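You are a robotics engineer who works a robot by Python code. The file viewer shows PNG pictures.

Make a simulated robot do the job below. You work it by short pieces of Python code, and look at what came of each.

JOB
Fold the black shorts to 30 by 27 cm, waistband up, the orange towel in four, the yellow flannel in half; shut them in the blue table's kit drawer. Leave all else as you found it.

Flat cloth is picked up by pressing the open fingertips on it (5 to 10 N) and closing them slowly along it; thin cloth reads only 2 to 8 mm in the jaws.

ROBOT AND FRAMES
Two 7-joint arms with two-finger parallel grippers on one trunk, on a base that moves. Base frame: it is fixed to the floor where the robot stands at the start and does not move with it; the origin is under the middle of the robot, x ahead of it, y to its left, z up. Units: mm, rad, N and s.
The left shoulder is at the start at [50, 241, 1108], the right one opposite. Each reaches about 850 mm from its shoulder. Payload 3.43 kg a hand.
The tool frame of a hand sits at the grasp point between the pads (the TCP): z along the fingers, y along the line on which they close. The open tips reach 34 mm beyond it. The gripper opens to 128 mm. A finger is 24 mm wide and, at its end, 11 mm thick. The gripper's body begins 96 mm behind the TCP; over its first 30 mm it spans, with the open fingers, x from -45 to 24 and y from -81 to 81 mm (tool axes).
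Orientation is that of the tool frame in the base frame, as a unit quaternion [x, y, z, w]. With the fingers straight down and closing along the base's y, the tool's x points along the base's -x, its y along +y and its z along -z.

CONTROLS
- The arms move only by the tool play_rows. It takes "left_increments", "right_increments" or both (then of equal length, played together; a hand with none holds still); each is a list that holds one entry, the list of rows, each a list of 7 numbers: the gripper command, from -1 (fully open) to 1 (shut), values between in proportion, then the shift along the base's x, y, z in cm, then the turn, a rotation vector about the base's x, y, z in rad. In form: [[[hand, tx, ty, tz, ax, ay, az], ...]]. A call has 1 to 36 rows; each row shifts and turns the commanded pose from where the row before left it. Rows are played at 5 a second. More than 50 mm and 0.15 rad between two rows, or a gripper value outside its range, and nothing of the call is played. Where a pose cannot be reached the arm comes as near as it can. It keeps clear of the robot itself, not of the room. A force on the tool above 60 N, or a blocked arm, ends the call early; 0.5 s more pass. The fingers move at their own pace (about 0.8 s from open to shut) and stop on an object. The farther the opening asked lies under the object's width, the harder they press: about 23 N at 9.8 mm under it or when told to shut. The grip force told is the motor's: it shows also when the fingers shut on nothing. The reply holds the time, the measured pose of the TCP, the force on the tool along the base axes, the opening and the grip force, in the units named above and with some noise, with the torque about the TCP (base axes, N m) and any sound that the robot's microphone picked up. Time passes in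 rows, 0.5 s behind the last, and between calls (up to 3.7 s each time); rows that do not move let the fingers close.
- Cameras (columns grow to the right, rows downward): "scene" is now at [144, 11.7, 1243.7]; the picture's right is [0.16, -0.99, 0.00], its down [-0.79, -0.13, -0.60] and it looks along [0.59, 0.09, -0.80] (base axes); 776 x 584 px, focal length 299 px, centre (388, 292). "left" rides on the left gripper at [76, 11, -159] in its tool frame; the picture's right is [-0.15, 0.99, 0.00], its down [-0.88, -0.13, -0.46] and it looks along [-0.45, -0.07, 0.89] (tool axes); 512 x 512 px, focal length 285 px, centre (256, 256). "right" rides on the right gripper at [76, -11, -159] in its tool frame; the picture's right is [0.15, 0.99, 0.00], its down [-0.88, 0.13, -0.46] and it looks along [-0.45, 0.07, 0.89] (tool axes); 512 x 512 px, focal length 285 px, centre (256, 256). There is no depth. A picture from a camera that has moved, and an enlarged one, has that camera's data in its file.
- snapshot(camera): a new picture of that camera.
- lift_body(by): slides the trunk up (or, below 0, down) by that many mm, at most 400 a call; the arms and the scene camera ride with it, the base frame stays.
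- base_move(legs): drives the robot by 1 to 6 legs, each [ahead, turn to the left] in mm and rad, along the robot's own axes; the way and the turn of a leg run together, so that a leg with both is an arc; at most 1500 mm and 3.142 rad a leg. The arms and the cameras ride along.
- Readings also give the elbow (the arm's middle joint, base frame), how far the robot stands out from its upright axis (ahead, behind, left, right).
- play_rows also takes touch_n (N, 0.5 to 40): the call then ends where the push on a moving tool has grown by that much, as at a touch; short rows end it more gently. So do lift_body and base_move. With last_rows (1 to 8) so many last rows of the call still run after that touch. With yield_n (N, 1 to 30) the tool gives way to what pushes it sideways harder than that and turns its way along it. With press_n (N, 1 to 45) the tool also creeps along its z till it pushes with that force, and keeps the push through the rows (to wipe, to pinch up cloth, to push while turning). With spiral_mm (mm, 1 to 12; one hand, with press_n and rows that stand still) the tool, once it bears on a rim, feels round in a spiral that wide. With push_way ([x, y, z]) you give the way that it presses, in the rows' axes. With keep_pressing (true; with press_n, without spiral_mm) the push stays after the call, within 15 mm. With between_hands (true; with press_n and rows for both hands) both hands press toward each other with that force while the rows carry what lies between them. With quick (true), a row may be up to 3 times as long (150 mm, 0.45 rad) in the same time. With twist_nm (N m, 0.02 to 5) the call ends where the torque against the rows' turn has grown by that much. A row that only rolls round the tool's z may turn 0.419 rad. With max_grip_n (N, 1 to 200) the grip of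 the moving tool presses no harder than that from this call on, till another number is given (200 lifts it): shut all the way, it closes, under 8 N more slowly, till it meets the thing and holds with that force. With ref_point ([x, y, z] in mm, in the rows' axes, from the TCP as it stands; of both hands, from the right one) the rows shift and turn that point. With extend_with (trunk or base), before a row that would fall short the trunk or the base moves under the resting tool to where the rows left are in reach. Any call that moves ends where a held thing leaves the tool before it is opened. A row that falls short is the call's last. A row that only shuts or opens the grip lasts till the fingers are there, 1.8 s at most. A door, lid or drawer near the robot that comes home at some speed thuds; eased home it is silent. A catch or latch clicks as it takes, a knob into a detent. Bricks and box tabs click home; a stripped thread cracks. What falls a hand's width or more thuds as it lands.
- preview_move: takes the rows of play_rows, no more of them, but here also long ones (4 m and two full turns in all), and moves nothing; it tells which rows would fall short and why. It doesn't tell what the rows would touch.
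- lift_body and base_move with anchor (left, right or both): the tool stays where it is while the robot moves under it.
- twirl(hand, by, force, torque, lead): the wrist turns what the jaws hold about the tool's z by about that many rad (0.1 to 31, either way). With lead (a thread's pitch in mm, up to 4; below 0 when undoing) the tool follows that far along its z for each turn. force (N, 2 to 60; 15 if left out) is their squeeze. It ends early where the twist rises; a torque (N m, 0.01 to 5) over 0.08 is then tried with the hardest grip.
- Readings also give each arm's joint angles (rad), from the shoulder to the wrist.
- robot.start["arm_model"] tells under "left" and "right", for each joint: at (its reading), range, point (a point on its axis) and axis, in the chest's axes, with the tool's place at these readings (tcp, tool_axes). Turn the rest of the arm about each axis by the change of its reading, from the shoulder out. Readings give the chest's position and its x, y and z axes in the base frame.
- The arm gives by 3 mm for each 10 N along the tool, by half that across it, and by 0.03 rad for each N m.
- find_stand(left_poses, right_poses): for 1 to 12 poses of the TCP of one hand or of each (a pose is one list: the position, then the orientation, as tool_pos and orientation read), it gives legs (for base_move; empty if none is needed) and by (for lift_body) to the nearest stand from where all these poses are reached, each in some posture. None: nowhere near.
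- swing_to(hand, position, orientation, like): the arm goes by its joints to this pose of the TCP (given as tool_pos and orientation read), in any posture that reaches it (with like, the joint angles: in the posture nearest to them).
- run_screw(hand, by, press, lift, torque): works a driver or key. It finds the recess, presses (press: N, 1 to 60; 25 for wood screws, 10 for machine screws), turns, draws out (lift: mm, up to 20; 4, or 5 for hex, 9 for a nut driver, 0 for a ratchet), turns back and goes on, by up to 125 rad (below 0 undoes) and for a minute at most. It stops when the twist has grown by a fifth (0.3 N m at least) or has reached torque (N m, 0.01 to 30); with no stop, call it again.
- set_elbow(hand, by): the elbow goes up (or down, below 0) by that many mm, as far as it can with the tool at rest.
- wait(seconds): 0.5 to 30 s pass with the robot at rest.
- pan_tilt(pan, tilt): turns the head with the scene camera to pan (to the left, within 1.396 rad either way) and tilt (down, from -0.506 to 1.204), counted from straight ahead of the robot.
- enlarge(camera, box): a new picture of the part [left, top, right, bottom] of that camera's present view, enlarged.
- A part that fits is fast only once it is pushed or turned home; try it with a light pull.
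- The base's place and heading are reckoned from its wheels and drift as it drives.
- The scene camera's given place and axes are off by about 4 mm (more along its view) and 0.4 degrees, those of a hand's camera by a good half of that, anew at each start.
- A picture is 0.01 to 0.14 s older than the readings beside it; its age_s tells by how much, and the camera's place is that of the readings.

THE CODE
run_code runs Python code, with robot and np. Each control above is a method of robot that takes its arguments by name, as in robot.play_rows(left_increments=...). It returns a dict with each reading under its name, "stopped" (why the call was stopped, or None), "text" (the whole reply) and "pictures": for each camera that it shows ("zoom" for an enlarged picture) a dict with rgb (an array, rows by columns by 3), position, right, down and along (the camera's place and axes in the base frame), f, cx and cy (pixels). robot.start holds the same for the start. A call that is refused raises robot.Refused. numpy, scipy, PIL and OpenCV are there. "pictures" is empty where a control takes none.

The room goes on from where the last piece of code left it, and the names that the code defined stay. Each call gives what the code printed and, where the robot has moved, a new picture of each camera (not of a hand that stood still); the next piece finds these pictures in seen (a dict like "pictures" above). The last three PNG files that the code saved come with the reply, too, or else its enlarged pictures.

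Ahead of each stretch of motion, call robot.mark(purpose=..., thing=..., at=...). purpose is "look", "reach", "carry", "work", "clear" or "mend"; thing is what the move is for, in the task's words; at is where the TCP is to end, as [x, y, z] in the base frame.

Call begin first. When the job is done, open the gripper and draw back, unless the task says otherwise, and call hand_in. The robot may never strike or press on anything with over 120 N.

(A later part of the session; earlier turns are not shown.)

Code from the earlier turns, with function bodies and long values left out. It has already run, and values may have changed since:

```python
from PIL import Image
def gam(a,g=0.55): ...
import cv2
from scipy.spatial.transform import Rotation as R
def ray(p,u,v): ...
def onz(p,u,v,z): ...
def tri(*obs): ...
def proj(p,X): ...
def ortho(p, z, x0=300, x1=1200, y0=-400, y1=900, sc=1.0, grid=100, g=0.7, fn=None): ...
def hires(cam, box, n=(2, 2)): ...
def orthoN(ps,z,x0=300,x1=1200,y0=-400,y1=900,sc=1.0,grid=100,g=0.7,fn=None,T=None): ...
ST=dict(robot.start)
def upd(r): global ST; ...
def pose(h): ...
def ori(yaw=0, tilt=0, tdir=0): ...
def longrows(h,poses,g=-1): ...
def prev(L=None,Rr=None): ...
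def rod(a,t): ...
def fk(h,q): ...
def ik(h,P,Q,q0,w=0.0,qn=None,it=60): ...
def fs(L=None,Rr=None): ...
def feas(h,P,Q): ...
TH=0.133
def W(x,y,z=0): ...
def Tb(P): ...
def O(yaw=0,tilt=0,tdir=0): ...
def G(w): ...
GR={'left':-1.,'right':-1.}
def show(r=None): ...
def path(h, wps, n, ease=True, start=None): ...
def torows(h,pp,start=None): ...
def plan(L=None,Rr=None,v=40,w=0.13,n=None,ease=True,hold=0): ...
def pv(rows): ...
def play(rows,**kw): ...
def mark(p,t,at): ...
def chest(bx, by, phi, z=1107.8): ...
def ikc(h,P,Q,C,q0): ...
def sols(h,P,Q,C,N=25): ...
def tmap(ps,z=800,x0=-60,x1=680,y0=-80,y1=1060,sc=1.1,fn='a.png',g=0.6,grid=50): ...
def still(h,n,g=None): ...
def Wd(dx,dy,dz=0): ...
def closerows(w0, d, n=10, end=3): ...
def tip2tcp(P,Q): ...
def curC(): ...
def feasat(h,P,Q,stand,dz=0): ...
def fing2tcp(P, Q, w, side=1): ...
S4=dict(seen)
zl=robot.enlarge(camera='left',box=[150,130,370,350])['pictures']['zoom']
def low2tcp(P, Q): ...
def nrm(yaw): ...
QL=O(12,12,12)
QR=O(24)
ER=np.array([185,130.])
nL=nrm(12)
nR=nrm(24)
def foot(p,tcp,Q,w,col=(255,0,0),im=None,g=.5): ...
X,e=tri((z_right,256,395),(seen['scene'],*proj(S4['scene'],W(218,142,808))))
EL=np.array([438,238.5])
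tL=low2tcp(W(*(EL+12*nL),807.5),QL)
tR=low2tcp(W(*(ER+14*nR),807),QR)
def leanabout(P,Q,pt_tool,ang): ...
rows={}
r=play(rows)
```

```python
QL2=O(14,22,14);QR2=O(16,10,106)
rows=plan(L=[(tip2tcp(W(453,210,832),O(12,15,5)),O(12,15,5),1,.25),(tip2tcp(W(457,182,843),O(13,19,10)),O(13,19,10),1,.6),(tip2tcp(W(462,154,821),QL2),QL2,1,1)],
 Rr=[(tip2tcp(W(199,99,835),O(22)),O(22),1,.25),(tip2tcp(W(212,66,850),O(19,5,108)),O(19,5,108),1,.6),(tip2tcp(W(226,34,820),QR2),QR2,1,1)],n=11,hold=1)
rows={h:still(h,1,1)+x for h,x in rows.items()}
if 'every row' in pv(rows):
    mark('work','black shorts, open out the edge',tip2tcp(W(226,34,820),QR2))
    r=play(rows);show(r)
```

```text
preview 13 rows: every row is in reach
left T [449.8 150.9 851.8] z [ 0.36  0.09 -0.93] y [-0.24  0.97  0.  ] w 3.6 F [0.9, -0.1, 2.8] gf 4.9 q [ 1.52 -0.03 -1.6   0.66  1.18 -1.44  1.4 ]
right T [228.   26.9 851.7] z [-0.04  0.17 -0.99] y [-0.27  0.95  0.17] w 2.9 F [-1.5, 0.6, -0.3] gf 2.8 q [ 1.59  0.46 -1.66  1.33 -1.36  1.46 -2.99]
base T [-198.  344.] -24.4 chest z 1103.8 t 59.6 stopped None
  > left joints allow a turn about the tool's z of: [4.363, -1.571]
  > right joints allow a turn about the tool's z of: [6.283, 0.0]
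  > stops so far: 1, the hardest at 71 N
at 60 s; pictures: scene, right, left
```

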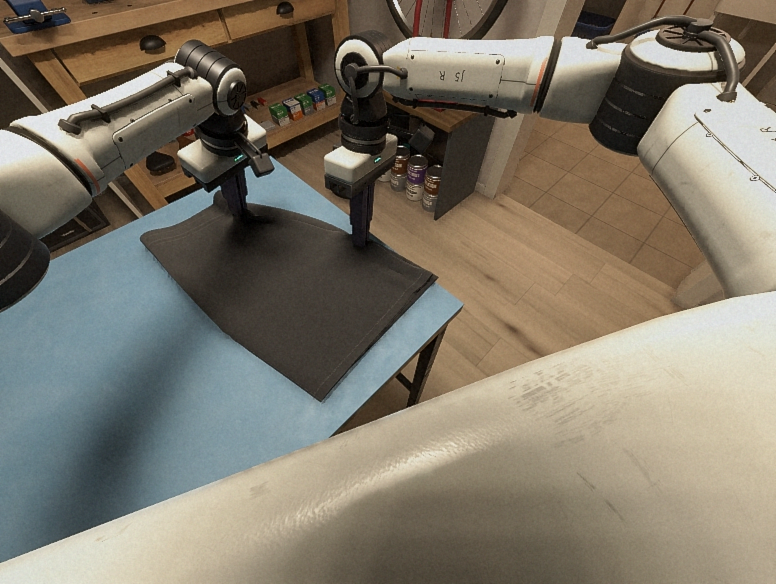

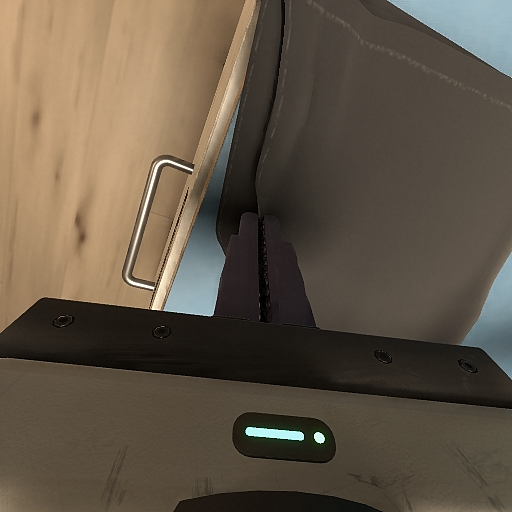

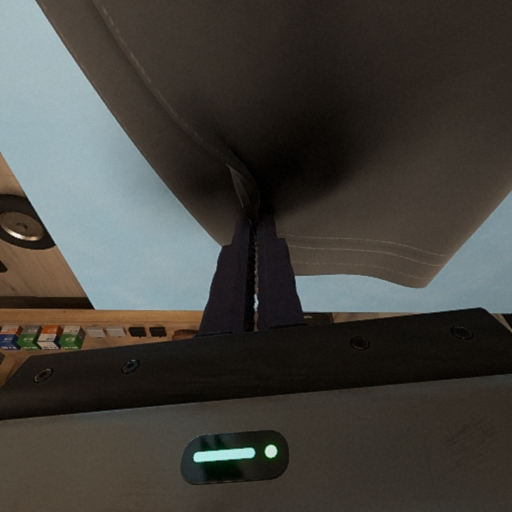

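```python
pL,qL=pose('left');pR,qR=pose('right')
mark('clear','black shorts',pR+Wd(-10,-60,90))
rows={h:still(h,2,G(36)) for h in('left','right')};GR['left']=GR['right']=G(36)
pl=plan(L=[(pL+Wd(0,-5,35),qL,G(50)),(W(420,330,925),O(-35,10,-30),G(56))],Rr=[(pR+Wd(0,-12,35),O(10,8,106),G(50)),(W(215,-70,950),O(-15),G(60))],v=45)
rows={h:rows[h]+pl[h] for h in rows}
if 'every row' in pv(rows):
    r=play(rows)
    mark('reach','black shorts, waistband',W(400,170,925))
    r=upd(robot.base_move(legs=[[0,-0.25]]));show(r)
    S5={'scene':robot.snapshot(camera='scene')['pictures']['scene']}
    tl=hires('scene',[20,190,380,470],(2,2))
    tmap([S5['scene']]+tl,z=806,x0=-20,x1=620,y0=-40,y1=460,sc=1.5,fn='a.png',g=.5)
```

```text
preview 12 rows: every row is in reach
left T [396.7 175.2 925.1] z [ 0.13 -0.12 -0.98] y [0.76 0.65 0.02] w 56.6 F [1.3, -0.3, 2.0] gf 0.0 q [ 1.63  0.72 -1.49  1.46  1.5  -1.56  0.55]
right T [  98.1 -160.   950.6] z [-0.  0. -1.] y [0.49 0.87 0.  ] w 60.2 F [1.0, -1.6, -1.6] gf 0.0 q [ 1.82  0.58 -1.7   1.32 -1.37  1.63 -2.57]
base T [-198.  344.] -39.0 chest z 1101.8 t 64.8 stopped None
  > stops so far: 1, the hardest at 71 N
at 65 s; pictures: scene, right, left, a.png
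```

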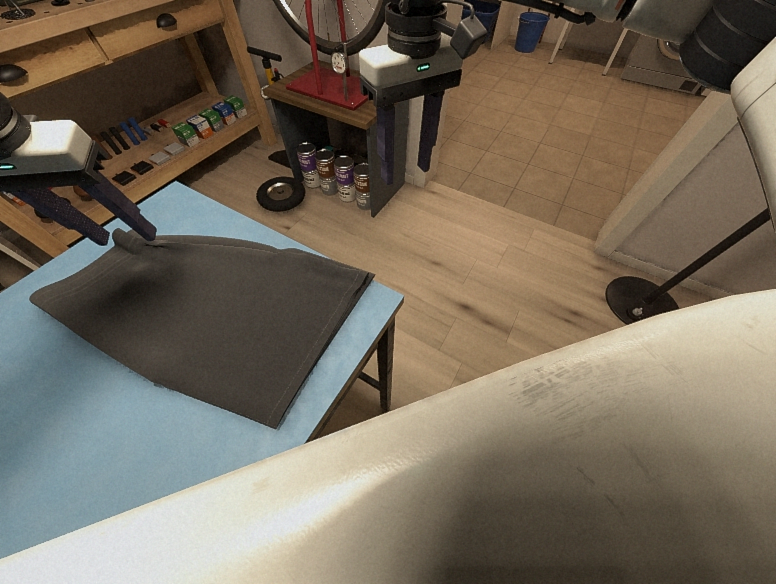

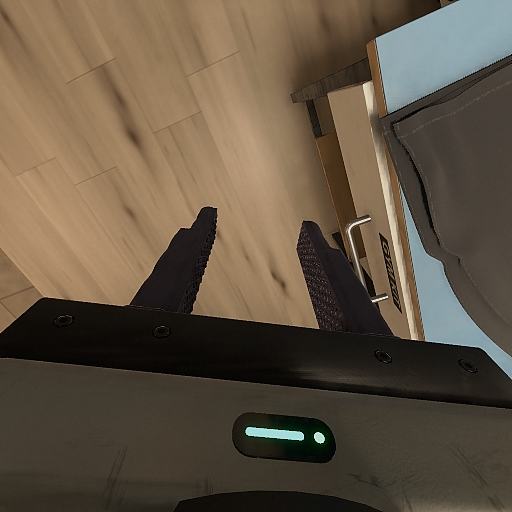

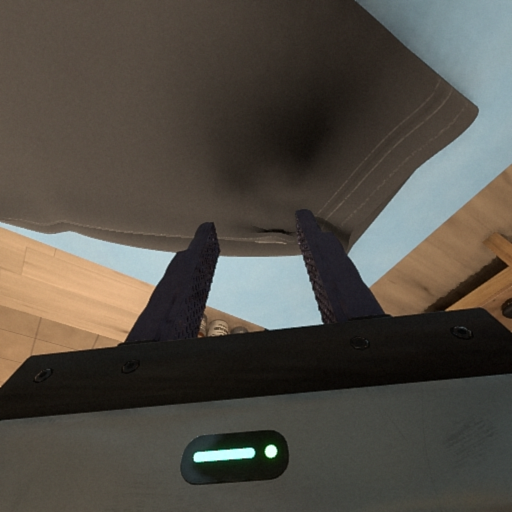

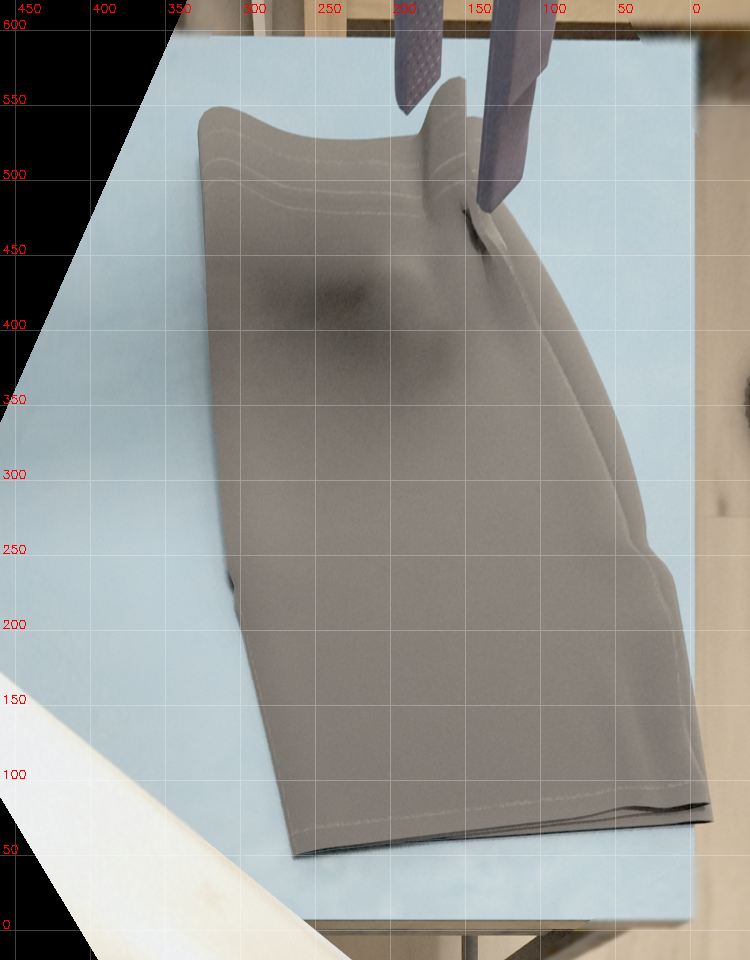

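```python
z=robot.enlarge(camera='scene',box=[90,200,200,282])['pictures']['zoom'];Image.fromarray(gam(z['rgb'],.5)).save('a.png')
z=robot.enlarge(camera='left',box=[220,160,400,300])['pictures']['zoom'];Image.fromarray(gam(z['rgb'],.5)).save('b.png')
lc=robot.snapshot(camera='left')['pictures']['left']
tmap([lc],z=808,x0=250,x1=620,y0=-40,y1=460,sc=1.5,fn='c.png',g=.5)
poly=np.array([(47,266),(70,-14),(230,11),(256,29),(300,34),(350,50),(400,74),(450,100),(492,135),(536,138),(533,325),(400,323),(300,316),(230,306)],float)
pp=np.concatenate([np.linspace(poly[i],poly[(i+1)%len(poly)],60) for i in range(len(poly))])
print(cv2.minAreaRect(pp.astype(np.float32)))
def foldpoly(pp,ang,c,loss=22):
    u=np.array([np.cos(np.radians(ang)),np.sin(np.radians(ang))]);t=(pp-np.array([c,170]))@u
    q=pp.copy();m=t>0
    t2=np.where(t>loss,loss-t,np.minimum(t,loss-t)*0.6);q[m]+=np.outer((t2-t)[m],u);return q
for ang in(6,8,10,12,14):
    for c in(285,295,305):
        q=foldpoly(pp,ang,c);rc=cv2.minAreaRect(q.astype(np.float32))
        print(ang,c,np.round(rc[1]),round(rc[2],1),foldpoly(np.array([(525,235.),(536,138),(533,325)]),ang,c).round().tolist())
```

```text
((299.3384094238281, 169.33412170410156), (509.7832946777344, 291.46356201171875), 8.880656242370605)
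6 285 [248. 298.] 7.5 [[59.0, 186.0], [68.0, 89.0], [32.0, 272.0]]
6 295 [249. 304.] 6.0 [[78.0, 188.0], [88.0, 91.0], [52.0, 274.0]]
6 305 [259. 304.] 6.1 [[98.0, 190.0], [108.0, 93.0], [72.0, 277.0]]
8 285 [252. 291.] 9.4 [[58.0, 169.0], [74.0, 73.0], [26.0, 254.0]]
8 295 [255. 295.] 8.0 [[78.0, 172.0], [94.0, 76.0], [45.0, 256.0]]
8 305 [265. 295.] 8.0 [[97.0, 175.0], [114.0, 79.0], [65.0, 259.0]]
10 285 [256. 289.] 11.2 [[59.0, 153.0], [82.0, 58.0], [21.0, 235.0]]
10 295 [260. 291.] 10.0 [[78.0, 156.0], [101.0, 61.0], [40.0, 238.0]]
10 305 [270. 291.] 10.0 [[98.0, 160.0], [121.0, 65.0], [59.0, 241.0]]
12 285 [259. 288.] 12.3 [[61.0, 136.0], [90.0, 43.0], [17.0, 215.0]]
12 295 [265. 289.] 12.0 [[80.0, 140.0], [109.0, 47.0], [36.0, 219.0]]
12 305 [275. 289.] 12.0 [[99.0, 144.0], [129.0, 51.0], [55.0, 223.0]]
14 285 [262. 292.] 14.1 [[64.0, 120.0], [100.0, 29.0], [15.0, 196.0]]
14 295 [269. 288.] 12.3 [[83.0, 125.0], [119.0, 34.0], [33.0, 200.0]]
14 305 [279. 288.] 12.3 [[102.0, 129.0], [137.0, 39.0], [52.0, 205.0]]
at 65 s; pictures: a.png, b.png, c.png
```

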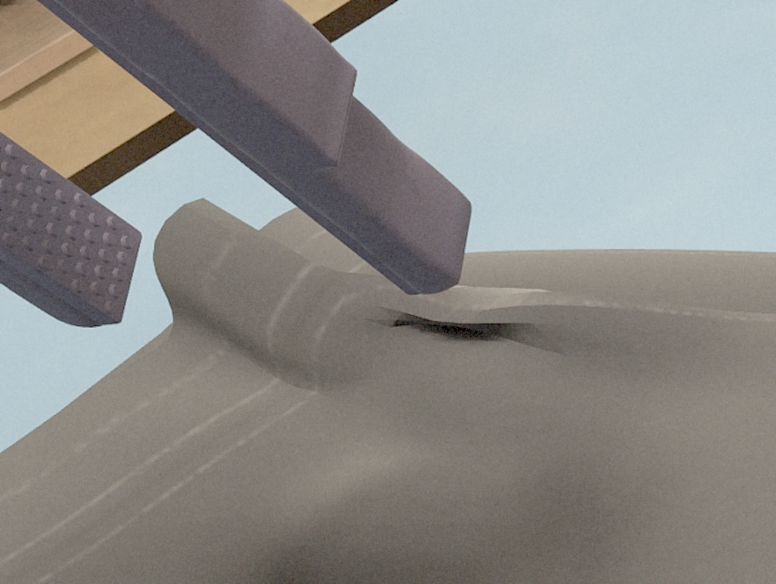

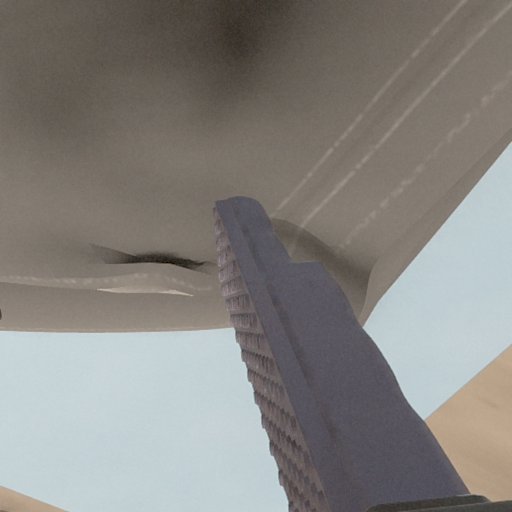

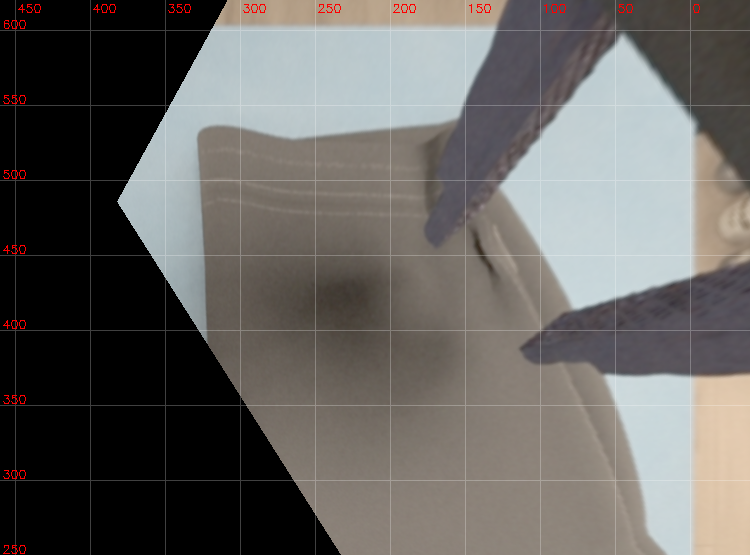

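```python
QW=O(-90,12,-90)*R.from_rotvec([np.radians(2),0,0])
print((R.from_euler('z',-TH)*QW).apply([0,1,0]))
tg=low2tcp(W(496,238,828),QW)
rows=plan(L=[(W(465,222,900),O(-75,11,-70),G(52)),(tg,QW,G(52))],v=40,hold=1)
if 'every row' in pv(rows):
    mark('reach','black shorts, waistband',tg-[0,0,20])
    r=play(rows);show(r)
    z=robot.enlarge(camera='left',box=[130,70,390,330])['pictures']['zoom'];p,q=pose('left')
    Image.fromarray(foot(z,p-[0,0,20],q,52)).save('a.png')
```

```text
[ 0.99939083 -0.00725601 -0.03413686]
preview 9 rows: every row is in reach
left T [496.9 234.6 863.6] z [-0.04 -0.21 -0.98] y [ 1.   -0.   -0.04] w 53.5 F [-0.3, 0.4, 2.3] gf 0.0 q [ 1.48  0.76 -1.41  0.98  1.62 -1.47 -0.68]
right T [  97.9 -160.1  950.8] z [-0.  0. -1.] y [0.49 0.87 0.  ] w 60.2 F [1.3, -2.6, -2.8] gf 0.2 q [ 1.82  0.58 -1.7   1.32 -1.37  1.63 -2.57]
base T [-198.  344.] -39.0 chest z 1101.8 t 66.9 stopped None
  > left joints allow a turn about the tool's z of: [2.269, -3.665]
  > stops so far: 1, the hardest at 71 N
at 67 s; pictures: scene, left, a.png
```

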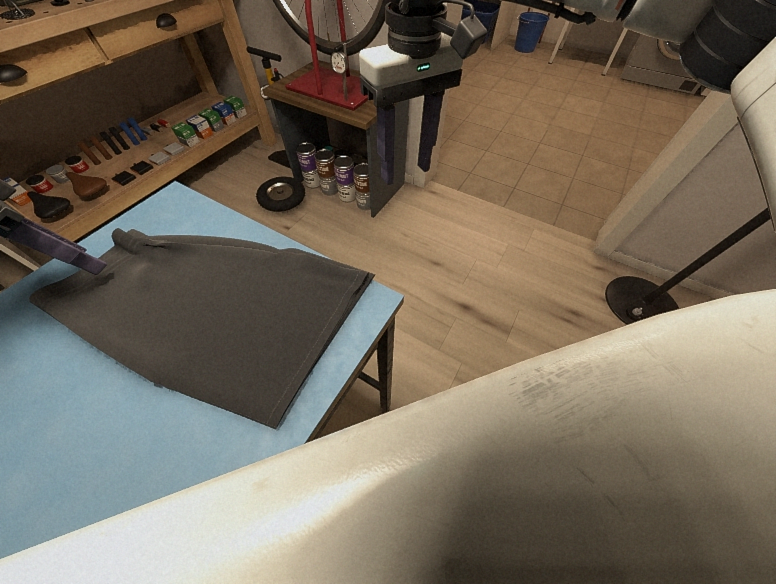

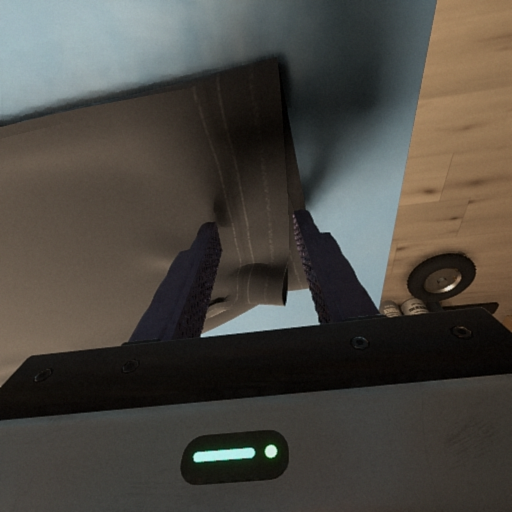

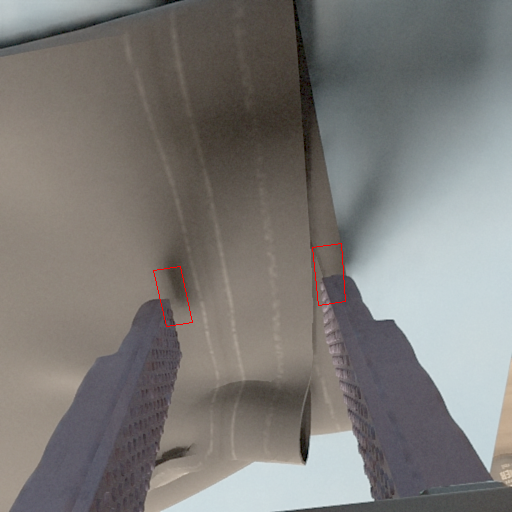

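```python
p,q=pose('left')
r=play(plan(L=[(p+Wd(0,2,-15),q,G(52))],n=3))
rows={'left':still('left',6)+closerows(52,(-17,0),n=7,end=4)}
for r_ in rows['left'][6:]:
    if r_[0]==G(12): r_[0]=G(16)
r=play({'left':rows['left'][:6]},press_n=9);show(r)
rs=[]
for w,s_ in zip([47,42,37,32,27,22,0,0,0,0],[0]+[1/7]*7+[0,0]): rs.append([G(w),*map(float,Wd(-17,0)*s_/10),0.,0.,0.])
r=play({'left':rs},press_n=9);show(r)
z=robot.enlarge(camera='left',box=[150,90,370,310])['pictures']['zoom'];Image.fromarray(gam(z['rgb'],.5)).save('a.png')
```

```text
left T [496.7 233.4 838.2] z [-0.04 -0.21 -0.98] y [ 1.   -0.   -0.04] w 51.6 F [-0.4, 1.5, 7.8] gf 0.0 q [ 1.43  0.74 -1.41  0.96  1.61 -1.43 -0.69]
right T [  97.6 -159.8  951.1] z [-0.  0. -1.] y [0.49 0.87 0.  ] w 60.2 F [1.3, -2.5, -2.7] gf 0.0 q [ 1.82  0.58 -1.7   1.32 -1.37  1.63 -2.57]
base T [-198.  344.] -39.0 chest z 1101.9 t 69.3 stopped None
  > left joints allow a turn about the tool's z of: [2.269, -3.665]
  > stops so far: 1, the hardest at 71 N
left T [481.  233.1 840. ] z [-0.04 -0.21 -0.98] y [ 1.   -0.   -0.04] w 11.3 F [0.7, 1.7, 9.2] gf 22.7 q [ 1.42  0.79 -1.4   1.08  1.6  -1.42 -0.62]
right T [  97.5 -159.9  951. ] z [-0.  0. -1.] y [0.49 0.87 0.  ] w 60.2 F [1.1, -2.1, -2.6] gf 0.0 q [ 1.82  0.58 -1.7   1.32 -1.37  1.63 -2.57]
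base T [-198.  344.] -39.0 chest z 1101.8 t 72.1 stopped None
  > left joints allow a turn about the tool's z of: [2.269, -3.491]
  > stops so far: 1, the hardest at 71 N
at 72 s; pictures: scene, left, a.png
```

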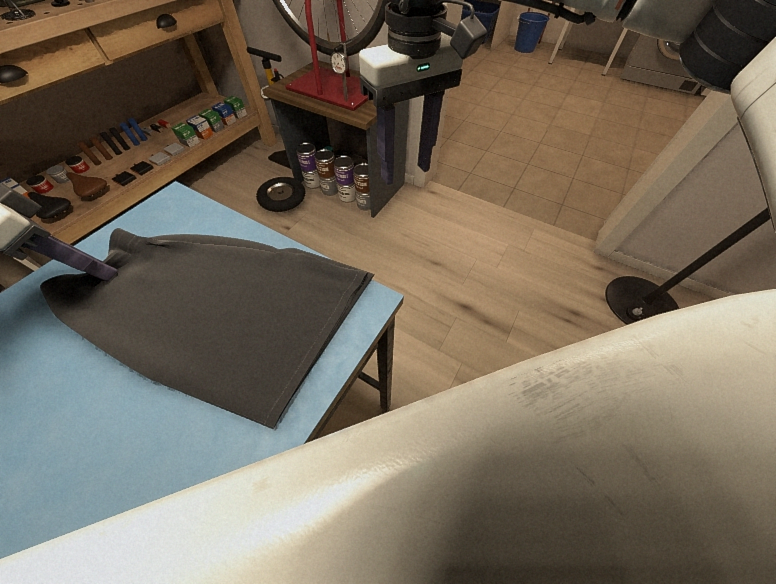

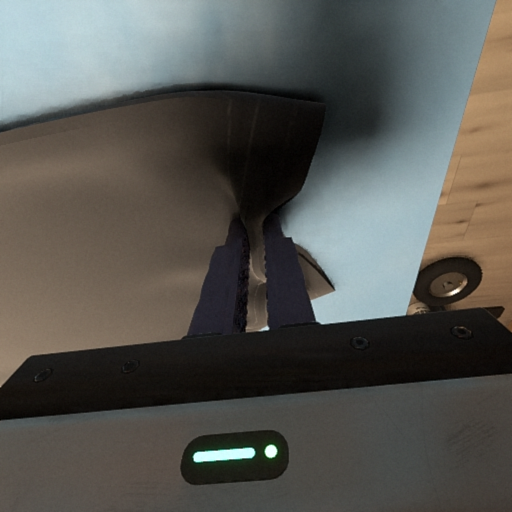

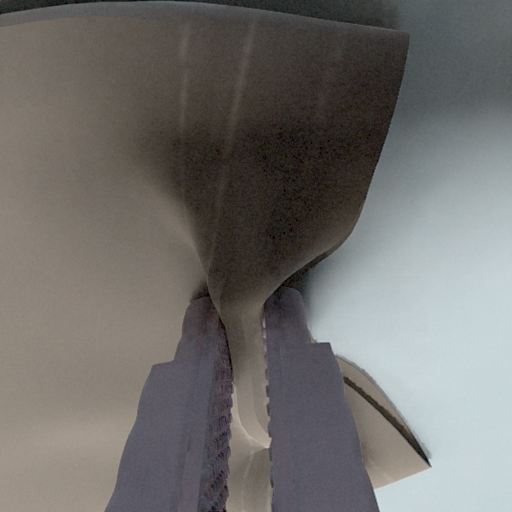

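```python
Q1=O(-88,11,-90)
rows=plan(L=[(tip2tcp(W(470,226,845),QW),QW,1),(tip2tcp(W(425,221,900),Q1),Q1,1)],n=7)
mark('work','black shorts, fold waist onto hems',W(425,228,934))
r=play(rows);show(r)
z=robot.enlarge(camera='scene',box=[0,160,260,355])['pictures']['zoom'];Image.fromarray(gam(z['rgb'],.5)).save('a.png')
z=robot.enlarge(camera='left',box=[110,50,410,350])['pictures']['zoom'];Image.fromarray(gam(z['rgb'],.5)).save('b.png')
```

```text
left T [423.1 228.5 928. ] z [ 0.   -0.18 -0.98] y [ 1.    0.03 -0.  ] w 10.8 F [0.6, -0.1, -0.6] gf 21.6 q [ 1.55  0.87 -1.35  1.4   1.59 -1.6  -0.32]
right T [  98.2 -159.9  950.8] z [-0.  0. -1.] y [0.49 0.87 0.  ] w 60.2 F [1.1, -2.1, -2.8] gf 0.1 q [ 1.82  0.58 -1.7   1.32 -1.37  1.63 -2.57]
base T [-198.  344.] -39.0 chest z 1101.8 t 74.2 stopped None
  > left joints allow a turn about the tool's z of: [2.618, -3.316]
  > stops so far: 1, the hardest at 71 N
at 74 s; pictures: scene, left, a.png, b.png
```

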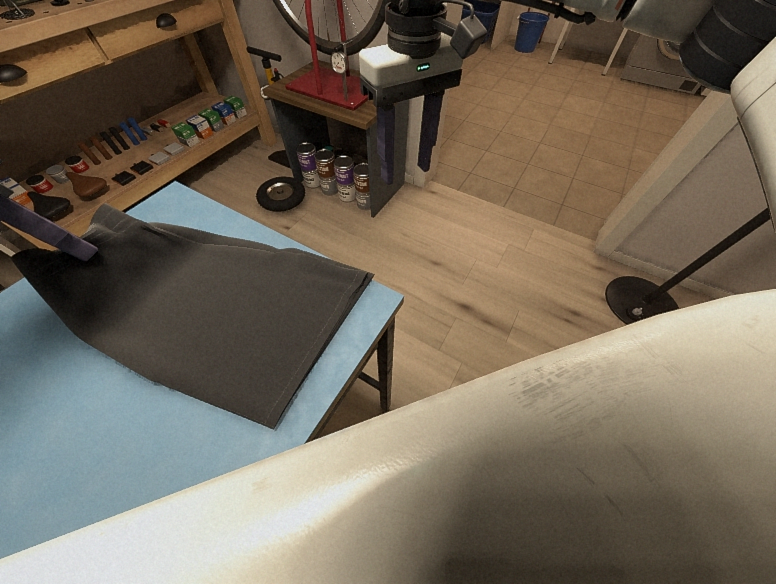

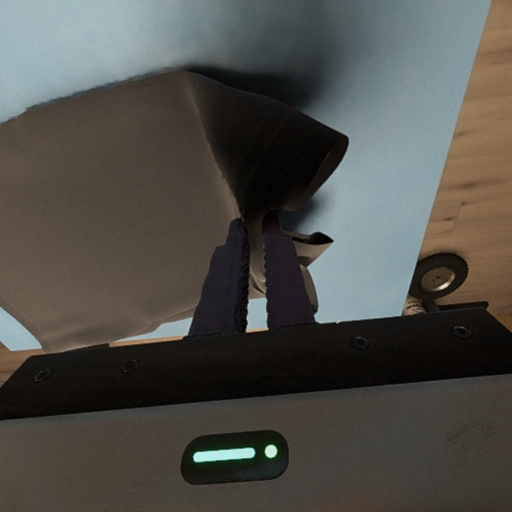

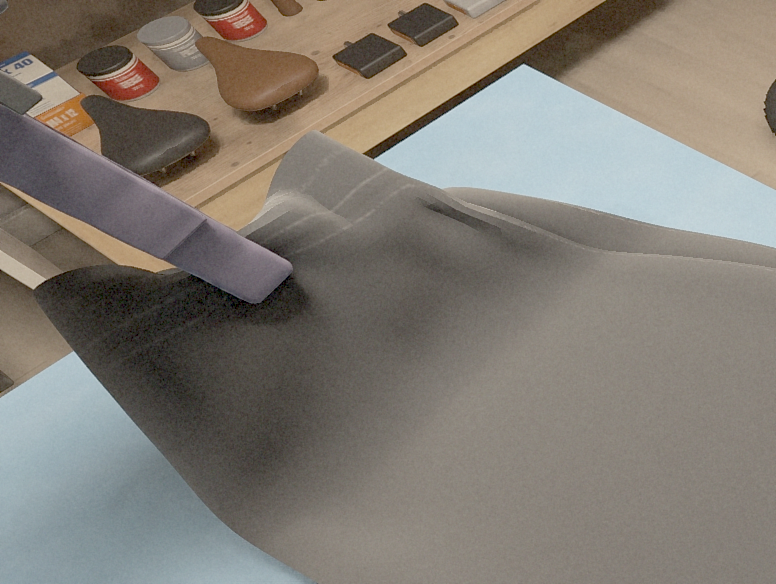

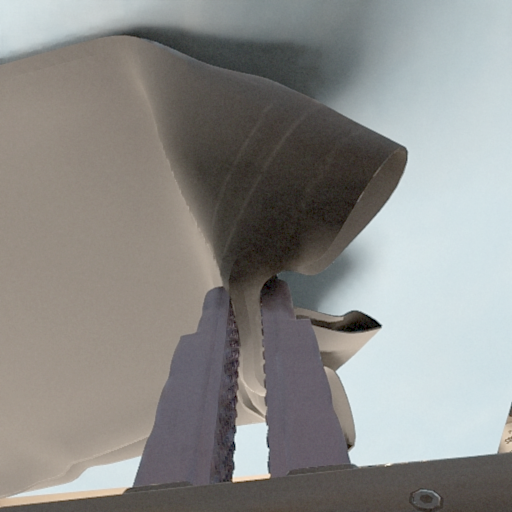

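```python
Qa=O(-85,8,-20);Qb=O(-80,22,8);Qc=O(-75,38,15);Qd=O(-72,48,18)
rows=plan(L=[(tip2tcp(W(350,211,942),Qa),Qa,1),(tip2tcp(W(265,198,945),Qb),Qb,1),(tip2tcp(W(185,184,900),Qc),Qc,1),(tip2tcp(W(140,175,845),Qd),Qd,1)],v=36,hold=1)
if 'every row' in pv(rows):
    mark('work','black shorts, fold waist onto hems',tip2tcp(W(140,175,845),Qd))
    r=play(rows);show(r)
```

```text
preview 15 rows: every row is in reach
left T [116.  166.9 867.4] z [ 0.71  0.22 -0.67] y [0.63 0.21 0.75] w 10.6 F [2.3, -3.7, -2.2] gf 21.3 q [ 1.96 -0.26 -2.07  1.86  1.66 -1.74  1.4 ]
right T [  98.1 -160.   950.8] z [-0.  0. -1.] y [0.49 0.87 0.  ] w 60.2 F [-0.6, -1.5, -1.1] gf 0.0 q [ 1.82  0.58 -1.7   1.32 -1.36  1.63 -2.57]
base T [-198.  344.] -39.0 chest z 1101.1 t 77.5 stopped None
  > left joints allow a turn about the tool's z of: [4.363, -1.047]
  > stops so far: 1, the hardest at 71 N
at 78 s; pictures: scene, left
```

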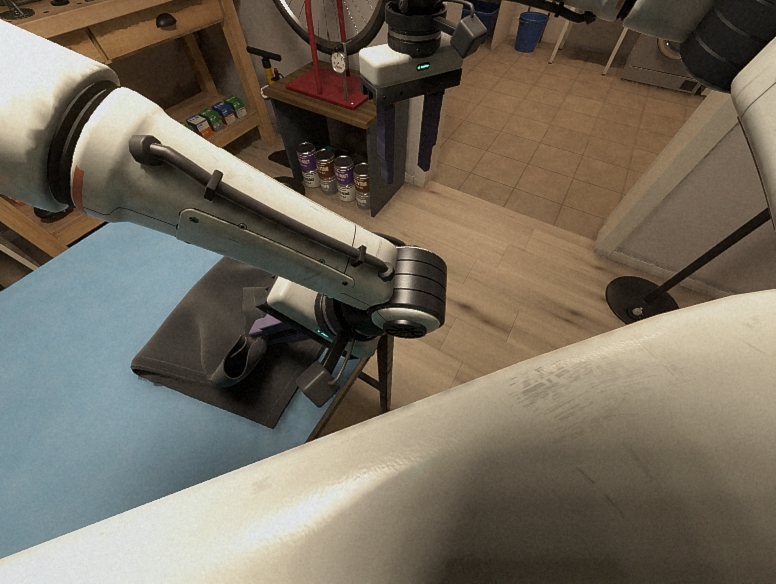

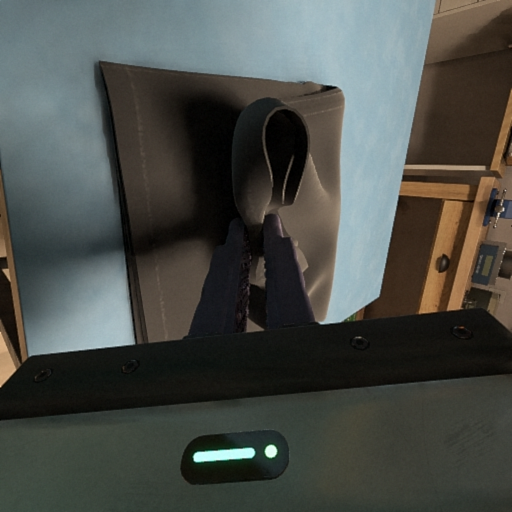

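```python
z=robot.enlarge(camera='scene',box=[110,230,390,440])['pictures']['zoom'];Image.fromarray(gam(z['rgb'],.5)).save('a.png')
zr=robot.snapshot(camera='right')['pictures']['right']
z2_=robot.enlarge(camera='right',box=[340,40,512,340])['pictures']['zoom'];Image.fromarray(gam(z2_['rgb'],.5)[::-1,::-1]).save('b.png')
tmap([zr,seen['scene'],z],z=810,x0=-20,x1=420,y0=-60,y1=420,sc=1.5,fn='c.png',g=.5)
l_=seen['left'];print([Tb(onz(l_,*uv,z_)).round() for uv,z_ in[((99,61),803),((343,90),815),((340,230),815),((322,320),815)]])
```

```text
[array([ 54., 264., 803.]), array([300., 313., 815.]), array([342., 156., 815.]), array([326.,  31., 815.])]
at 78 s; pictures: a.png, b.png, c.png
```

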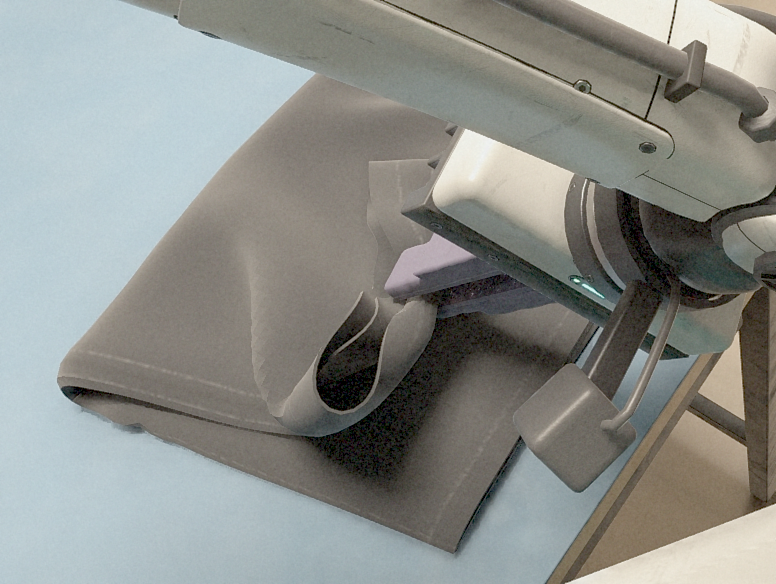

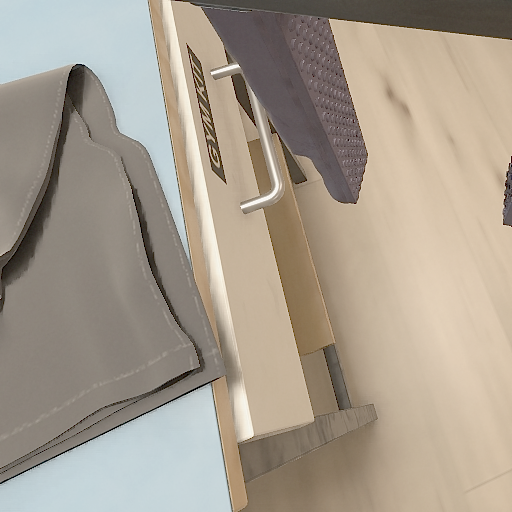

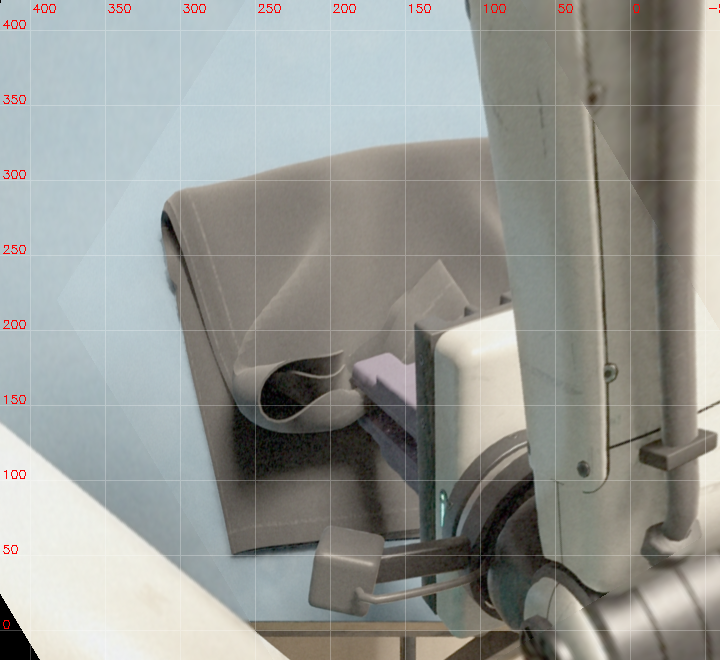

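```python
Qe=O(-70,58,20)
rows=plan(L=[(tip2tcp(W(112,166,836),Qe),Qe,1)],n=5)
rows['left']+=still('left',3,G(45))
P1=tip2tcp(W(112,166,836),Qe);GR['left']=G(45)
rows['left']+=torows('left',path('left',[(P1+Wd(-45,-14,22),Qe,G(50)),(P1+Wd(-65,-10,85),O(-70,45,20),G(50))],8,start=(P1,Qe)),start=(P1,Qe))
GR['left']=1
if 'every row' in pv(rows):
    mark('work','black shorts, lay waistband',P1)
    r=play({'left':rows['left'][:5]})
    mark('clear','black shorts',P1+Wd(-65,-10,85))
    r=play({'left':rows['left'][5:]});show(r)
```

```text
preview 16 rows: left hand would fall short: row 2, 3, 4, 5, 11 (row 2: the arm would meet the robot's body; short by 7.0 mm and 0.035 rad; no clear posture reaches the last pose from here; it does with the tool turned by [-0.122, 0.227, 0.0] rad about the base axes; with extend_with the robot looks for a place from which the rows are in reach)
at 78 s; pictures: scene
```

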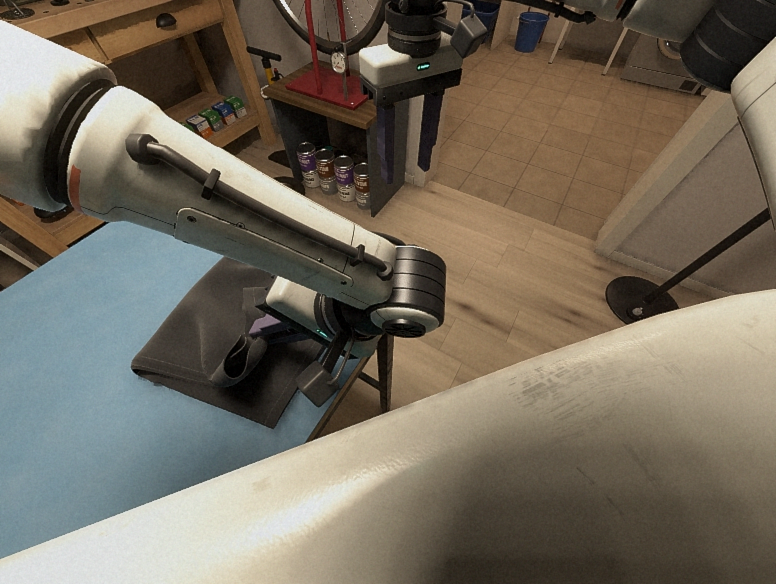

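```python
for (t1,d1,t2,d2) in[(50,28,32,35),(46,24,28,30),(42,20,24,20),(38,18,20,18)]:
    Qe=O(-71,t1,d1);P1=tip2tcp(W(112,166,833),Qe);GR['left']=1
    rows=plan(L=[(P1,Qe,1)],n=5)
    rows['left']+=still('left',3,G(42));GR['left']=G(42)
    Qf=O(-70,(t1+t2)/2,d2);Qg=O(-65,t2-8,d2)
    rows['left']+=torows('left',path('left',[(tip2tcp(W(72,152,845),Qf),Qf,G(46)),(tip2tcp(W(45,145,900),Qg),Qg,G(50))],8,start=(P1,Qe)),start=(P1,Qe))
    GR['left']=1
    if 'every row' in pv(rows):
        print(t1,d1)
        mark('work','black shorts, lay waistband',P1)
        r=play({'left':rows['left'][:5]})
        mark('clear','black shorts',tip2tcp(W(45,145,900),Qg))
        r=play({'left':rows['left'][5:]});show(r);break
```

```text
preview 16 rows: every row is in reach
50 28
left T [ 33.8 137.1 931.1] z [ 0.33  0.23 -0.91] y [0.84 0.37 0.4 ] w 48.7 F [1.9, -2.1, 1.2] gf 0.1 q [ 1.98 -0.14 -1.73  1.74  1.92 -1.72  1.34]
right T [  98.  -160.1  950.7] z [-0.  0. -1.] y [0.49 0.87 0.  ] w 60.2 F [0.0, -1.6, -0.4] gf 0.1 q [ 1.82  0.58 -1.7   1.32 -1.37  1.63 -2.57]
base T [-198.  344.] -39.0 chest z 1102.4 t 83.0 stopped None
  > left joints allow a turn about the tool's z of: [4.363, -1.745]
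  > stops so far: 1, the hardest at 71 N
at 83 s; pictures: scene, left
```

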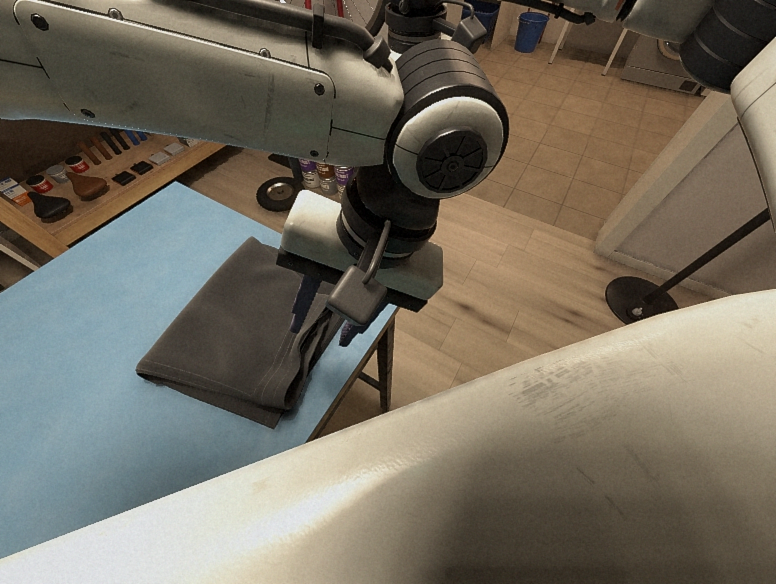

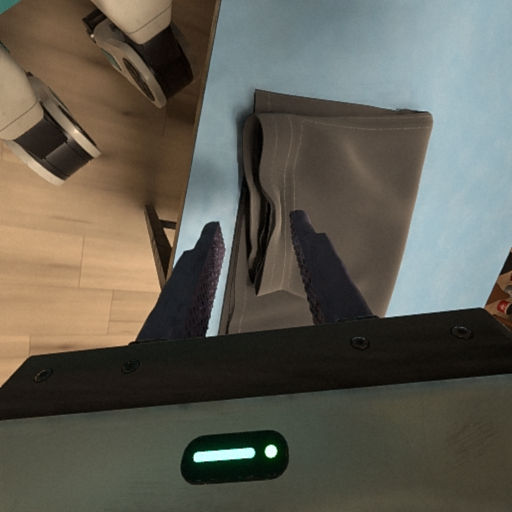

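```python
rows=plan(L=[(W(120,330,985),O(-50,10,20),G(50)),(W(330,430,1010),O(-35,8,0),G(50))],v=48)
if 'every row' in pv(rows):
    mark('reach','orange towel',W(330,430,1010))
    r=play(rows);show(r)
    S6={'scene':robot.snapshot(camera='scene')['pictures']['scene']}
    z=robot.enlarge(camera='scene',box=[115,225,395,440])['pictures']['zoom'];Image.fromarray(gam(z['rgb'],.5)).save('a.png')
    tmap([S6['scene'],z],z=808,x0=-20,x1=400,y0=-60,y1=380,sc=2,fn='b.png',g=.5)
```

```text
preview 12 rows: left hand would fall short: row 5, 6 (row 5: the arm would meet the robot's body; short by 10.0 mm and 0.017 rad; another posture of the arm reaches the last pose; with extend_with the robot looks for a place from which the rows are in reach)
at 83 s; pictures: scene
```

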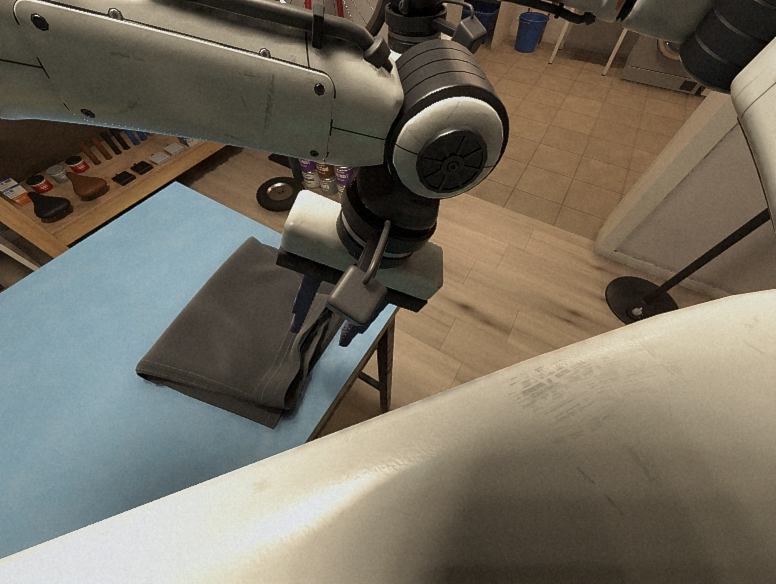

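```python
rows=plan(L=[(W(190,215,965),O(-55,10,20),G(50)),(W(370,330,985),O(-45,5,0),G(50))],v=48)
if 'every row' in pv(rows):
    mark('reach','orange towel',W(370,330,985))
    r=play(rows);show(r)
    S6={'scene':robot.snapshot(camera='scene')['pictures']['scene']}
    z=robot.enlarge(camera='scene',box=[115,225,395,440])['pictures']['zoom'];Image.fromarray(gam(z['rgb'],.5)).save('a.png')
    tmap([S6['scene'],z],z=808,x0=-20,x1=400,y0=-60,y1=380,sc=2,fn='b.png',g=.5)
```

```text
preview 11 rows: every row is in reach
left T [370.4 331.2 984.7] z [ 0.08 -0.   -1.  ] y [0.7  0.71 0.06] w 48.7 F [0.1, 0.8, 0.6] gf 0.0 q [ 2.    1.1  -1.75  1.79  1.73 -1.72  0.58]
right T [  98.  -160.1  950.7] z [-0.  0. -1.] y [0.49 0.87 0.  ] w 60.2 F [0.4, -2.7, 0.2] gf 0.0 q [ 1.82  0.58 -1.7   1.32 -1.37  1.63 -2.57]
base T [-198.  344.] -39.0 chest z 1101.9 t 85.7 stopped None
  > left joints allow a turn about the tool's z of: [3.491, -2.443]
  > stops so far: 1, the hardest at 71 N
at 86 s; pictures: scene, left, a.png, b.png
```

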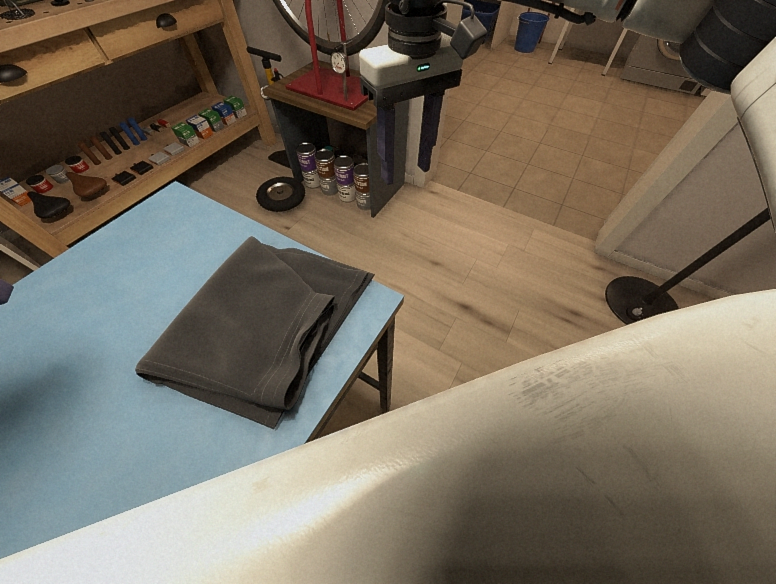

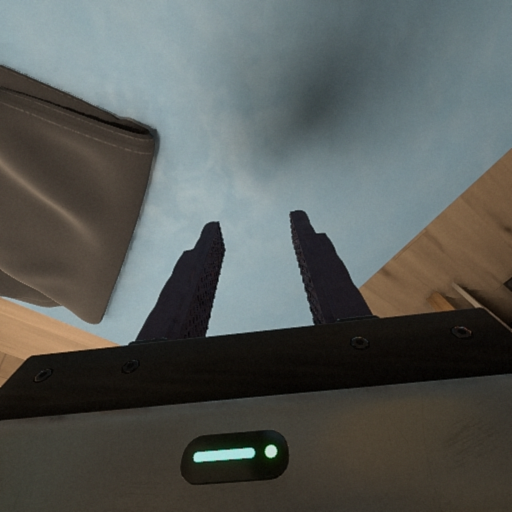

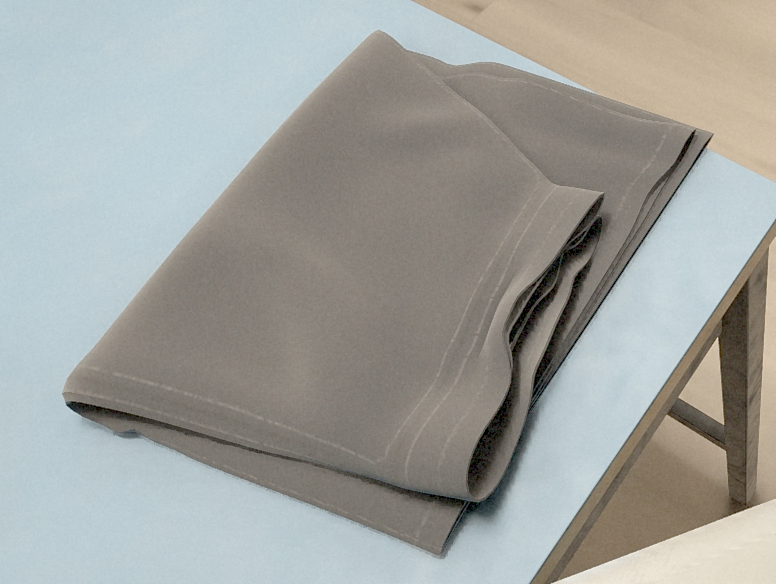

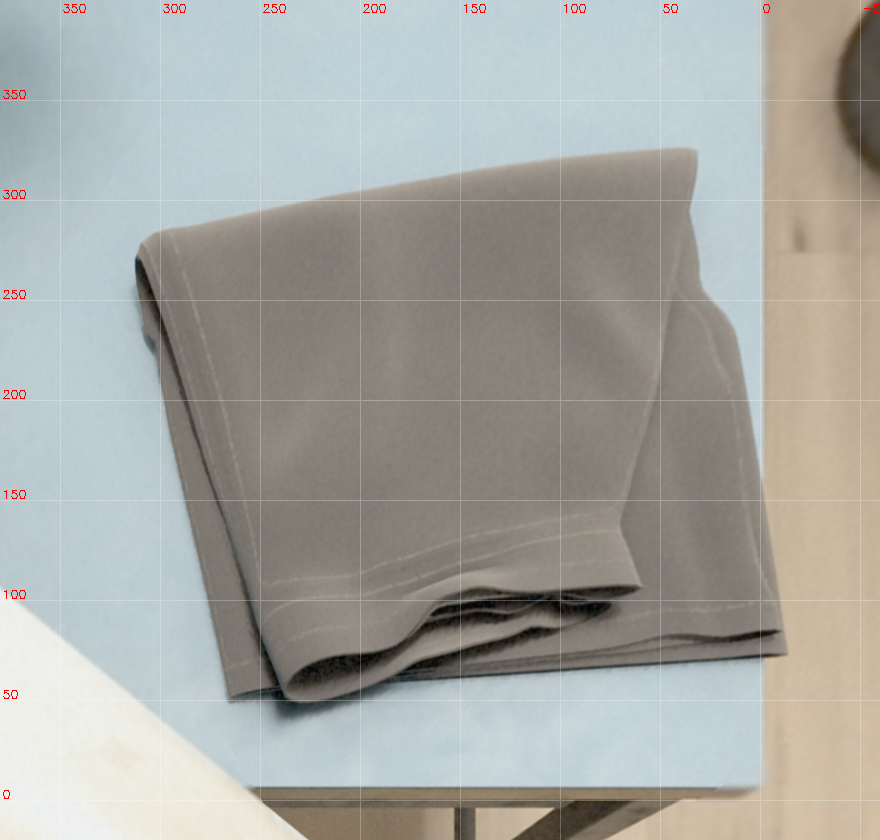

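```python
pts=np.array([(49,267),(72,-14),(232,11),(312,38),(304,135),(275,305),(262,313),(46,232)],np.float32);print(cv2.minAreaRect(pts))
mark('reach','orange towel',W(63,849,985))
r=upd(robot.base_move(legs=[[0,1.1]]));show(r)
mark('look','orange towel',pose('left')[0])
r=upd(robot.pan_tilt(pan=0.05,tilt=0.95))
zt=robot.enlarge(camera='scene',box=[250,130,450,280])['pictures']['zoom'];Image.fromarray(gam(zt['rgb'],.7)).save('a.png')
```

```text
((173.9246826171875, 150.58197021484375), (252.22093200683594, 293.7483215332031), 8.880659103393555)
left T [ 72.3 844.  984.6] z [ 0.04  0.08 -1.  ] y [-0.31  0.95  0.06] w 48.7 F [1.0, 0.9, 0.2] gf 0.1 q [ 2.    1.09 -1.74  1.79  1.72 -1.72  0.58]
right T [386.7 380.1 950.4] z [-0.  0. -1.] y [-0.55  0.83  0.  ] w 60.2 F [0.8, 0.1, 0.0] gf 0.0 q [ 1.82  0.58 -1.7   1.32 -1.37  1.63 -2.57]
base T [-197.  345.] 24.3 chest z 1101.9 t 88.8 stopped None
  > stops so far: 1, the hardest at 71 N
at 90 s; pictures: scene, right, left, a.png
```

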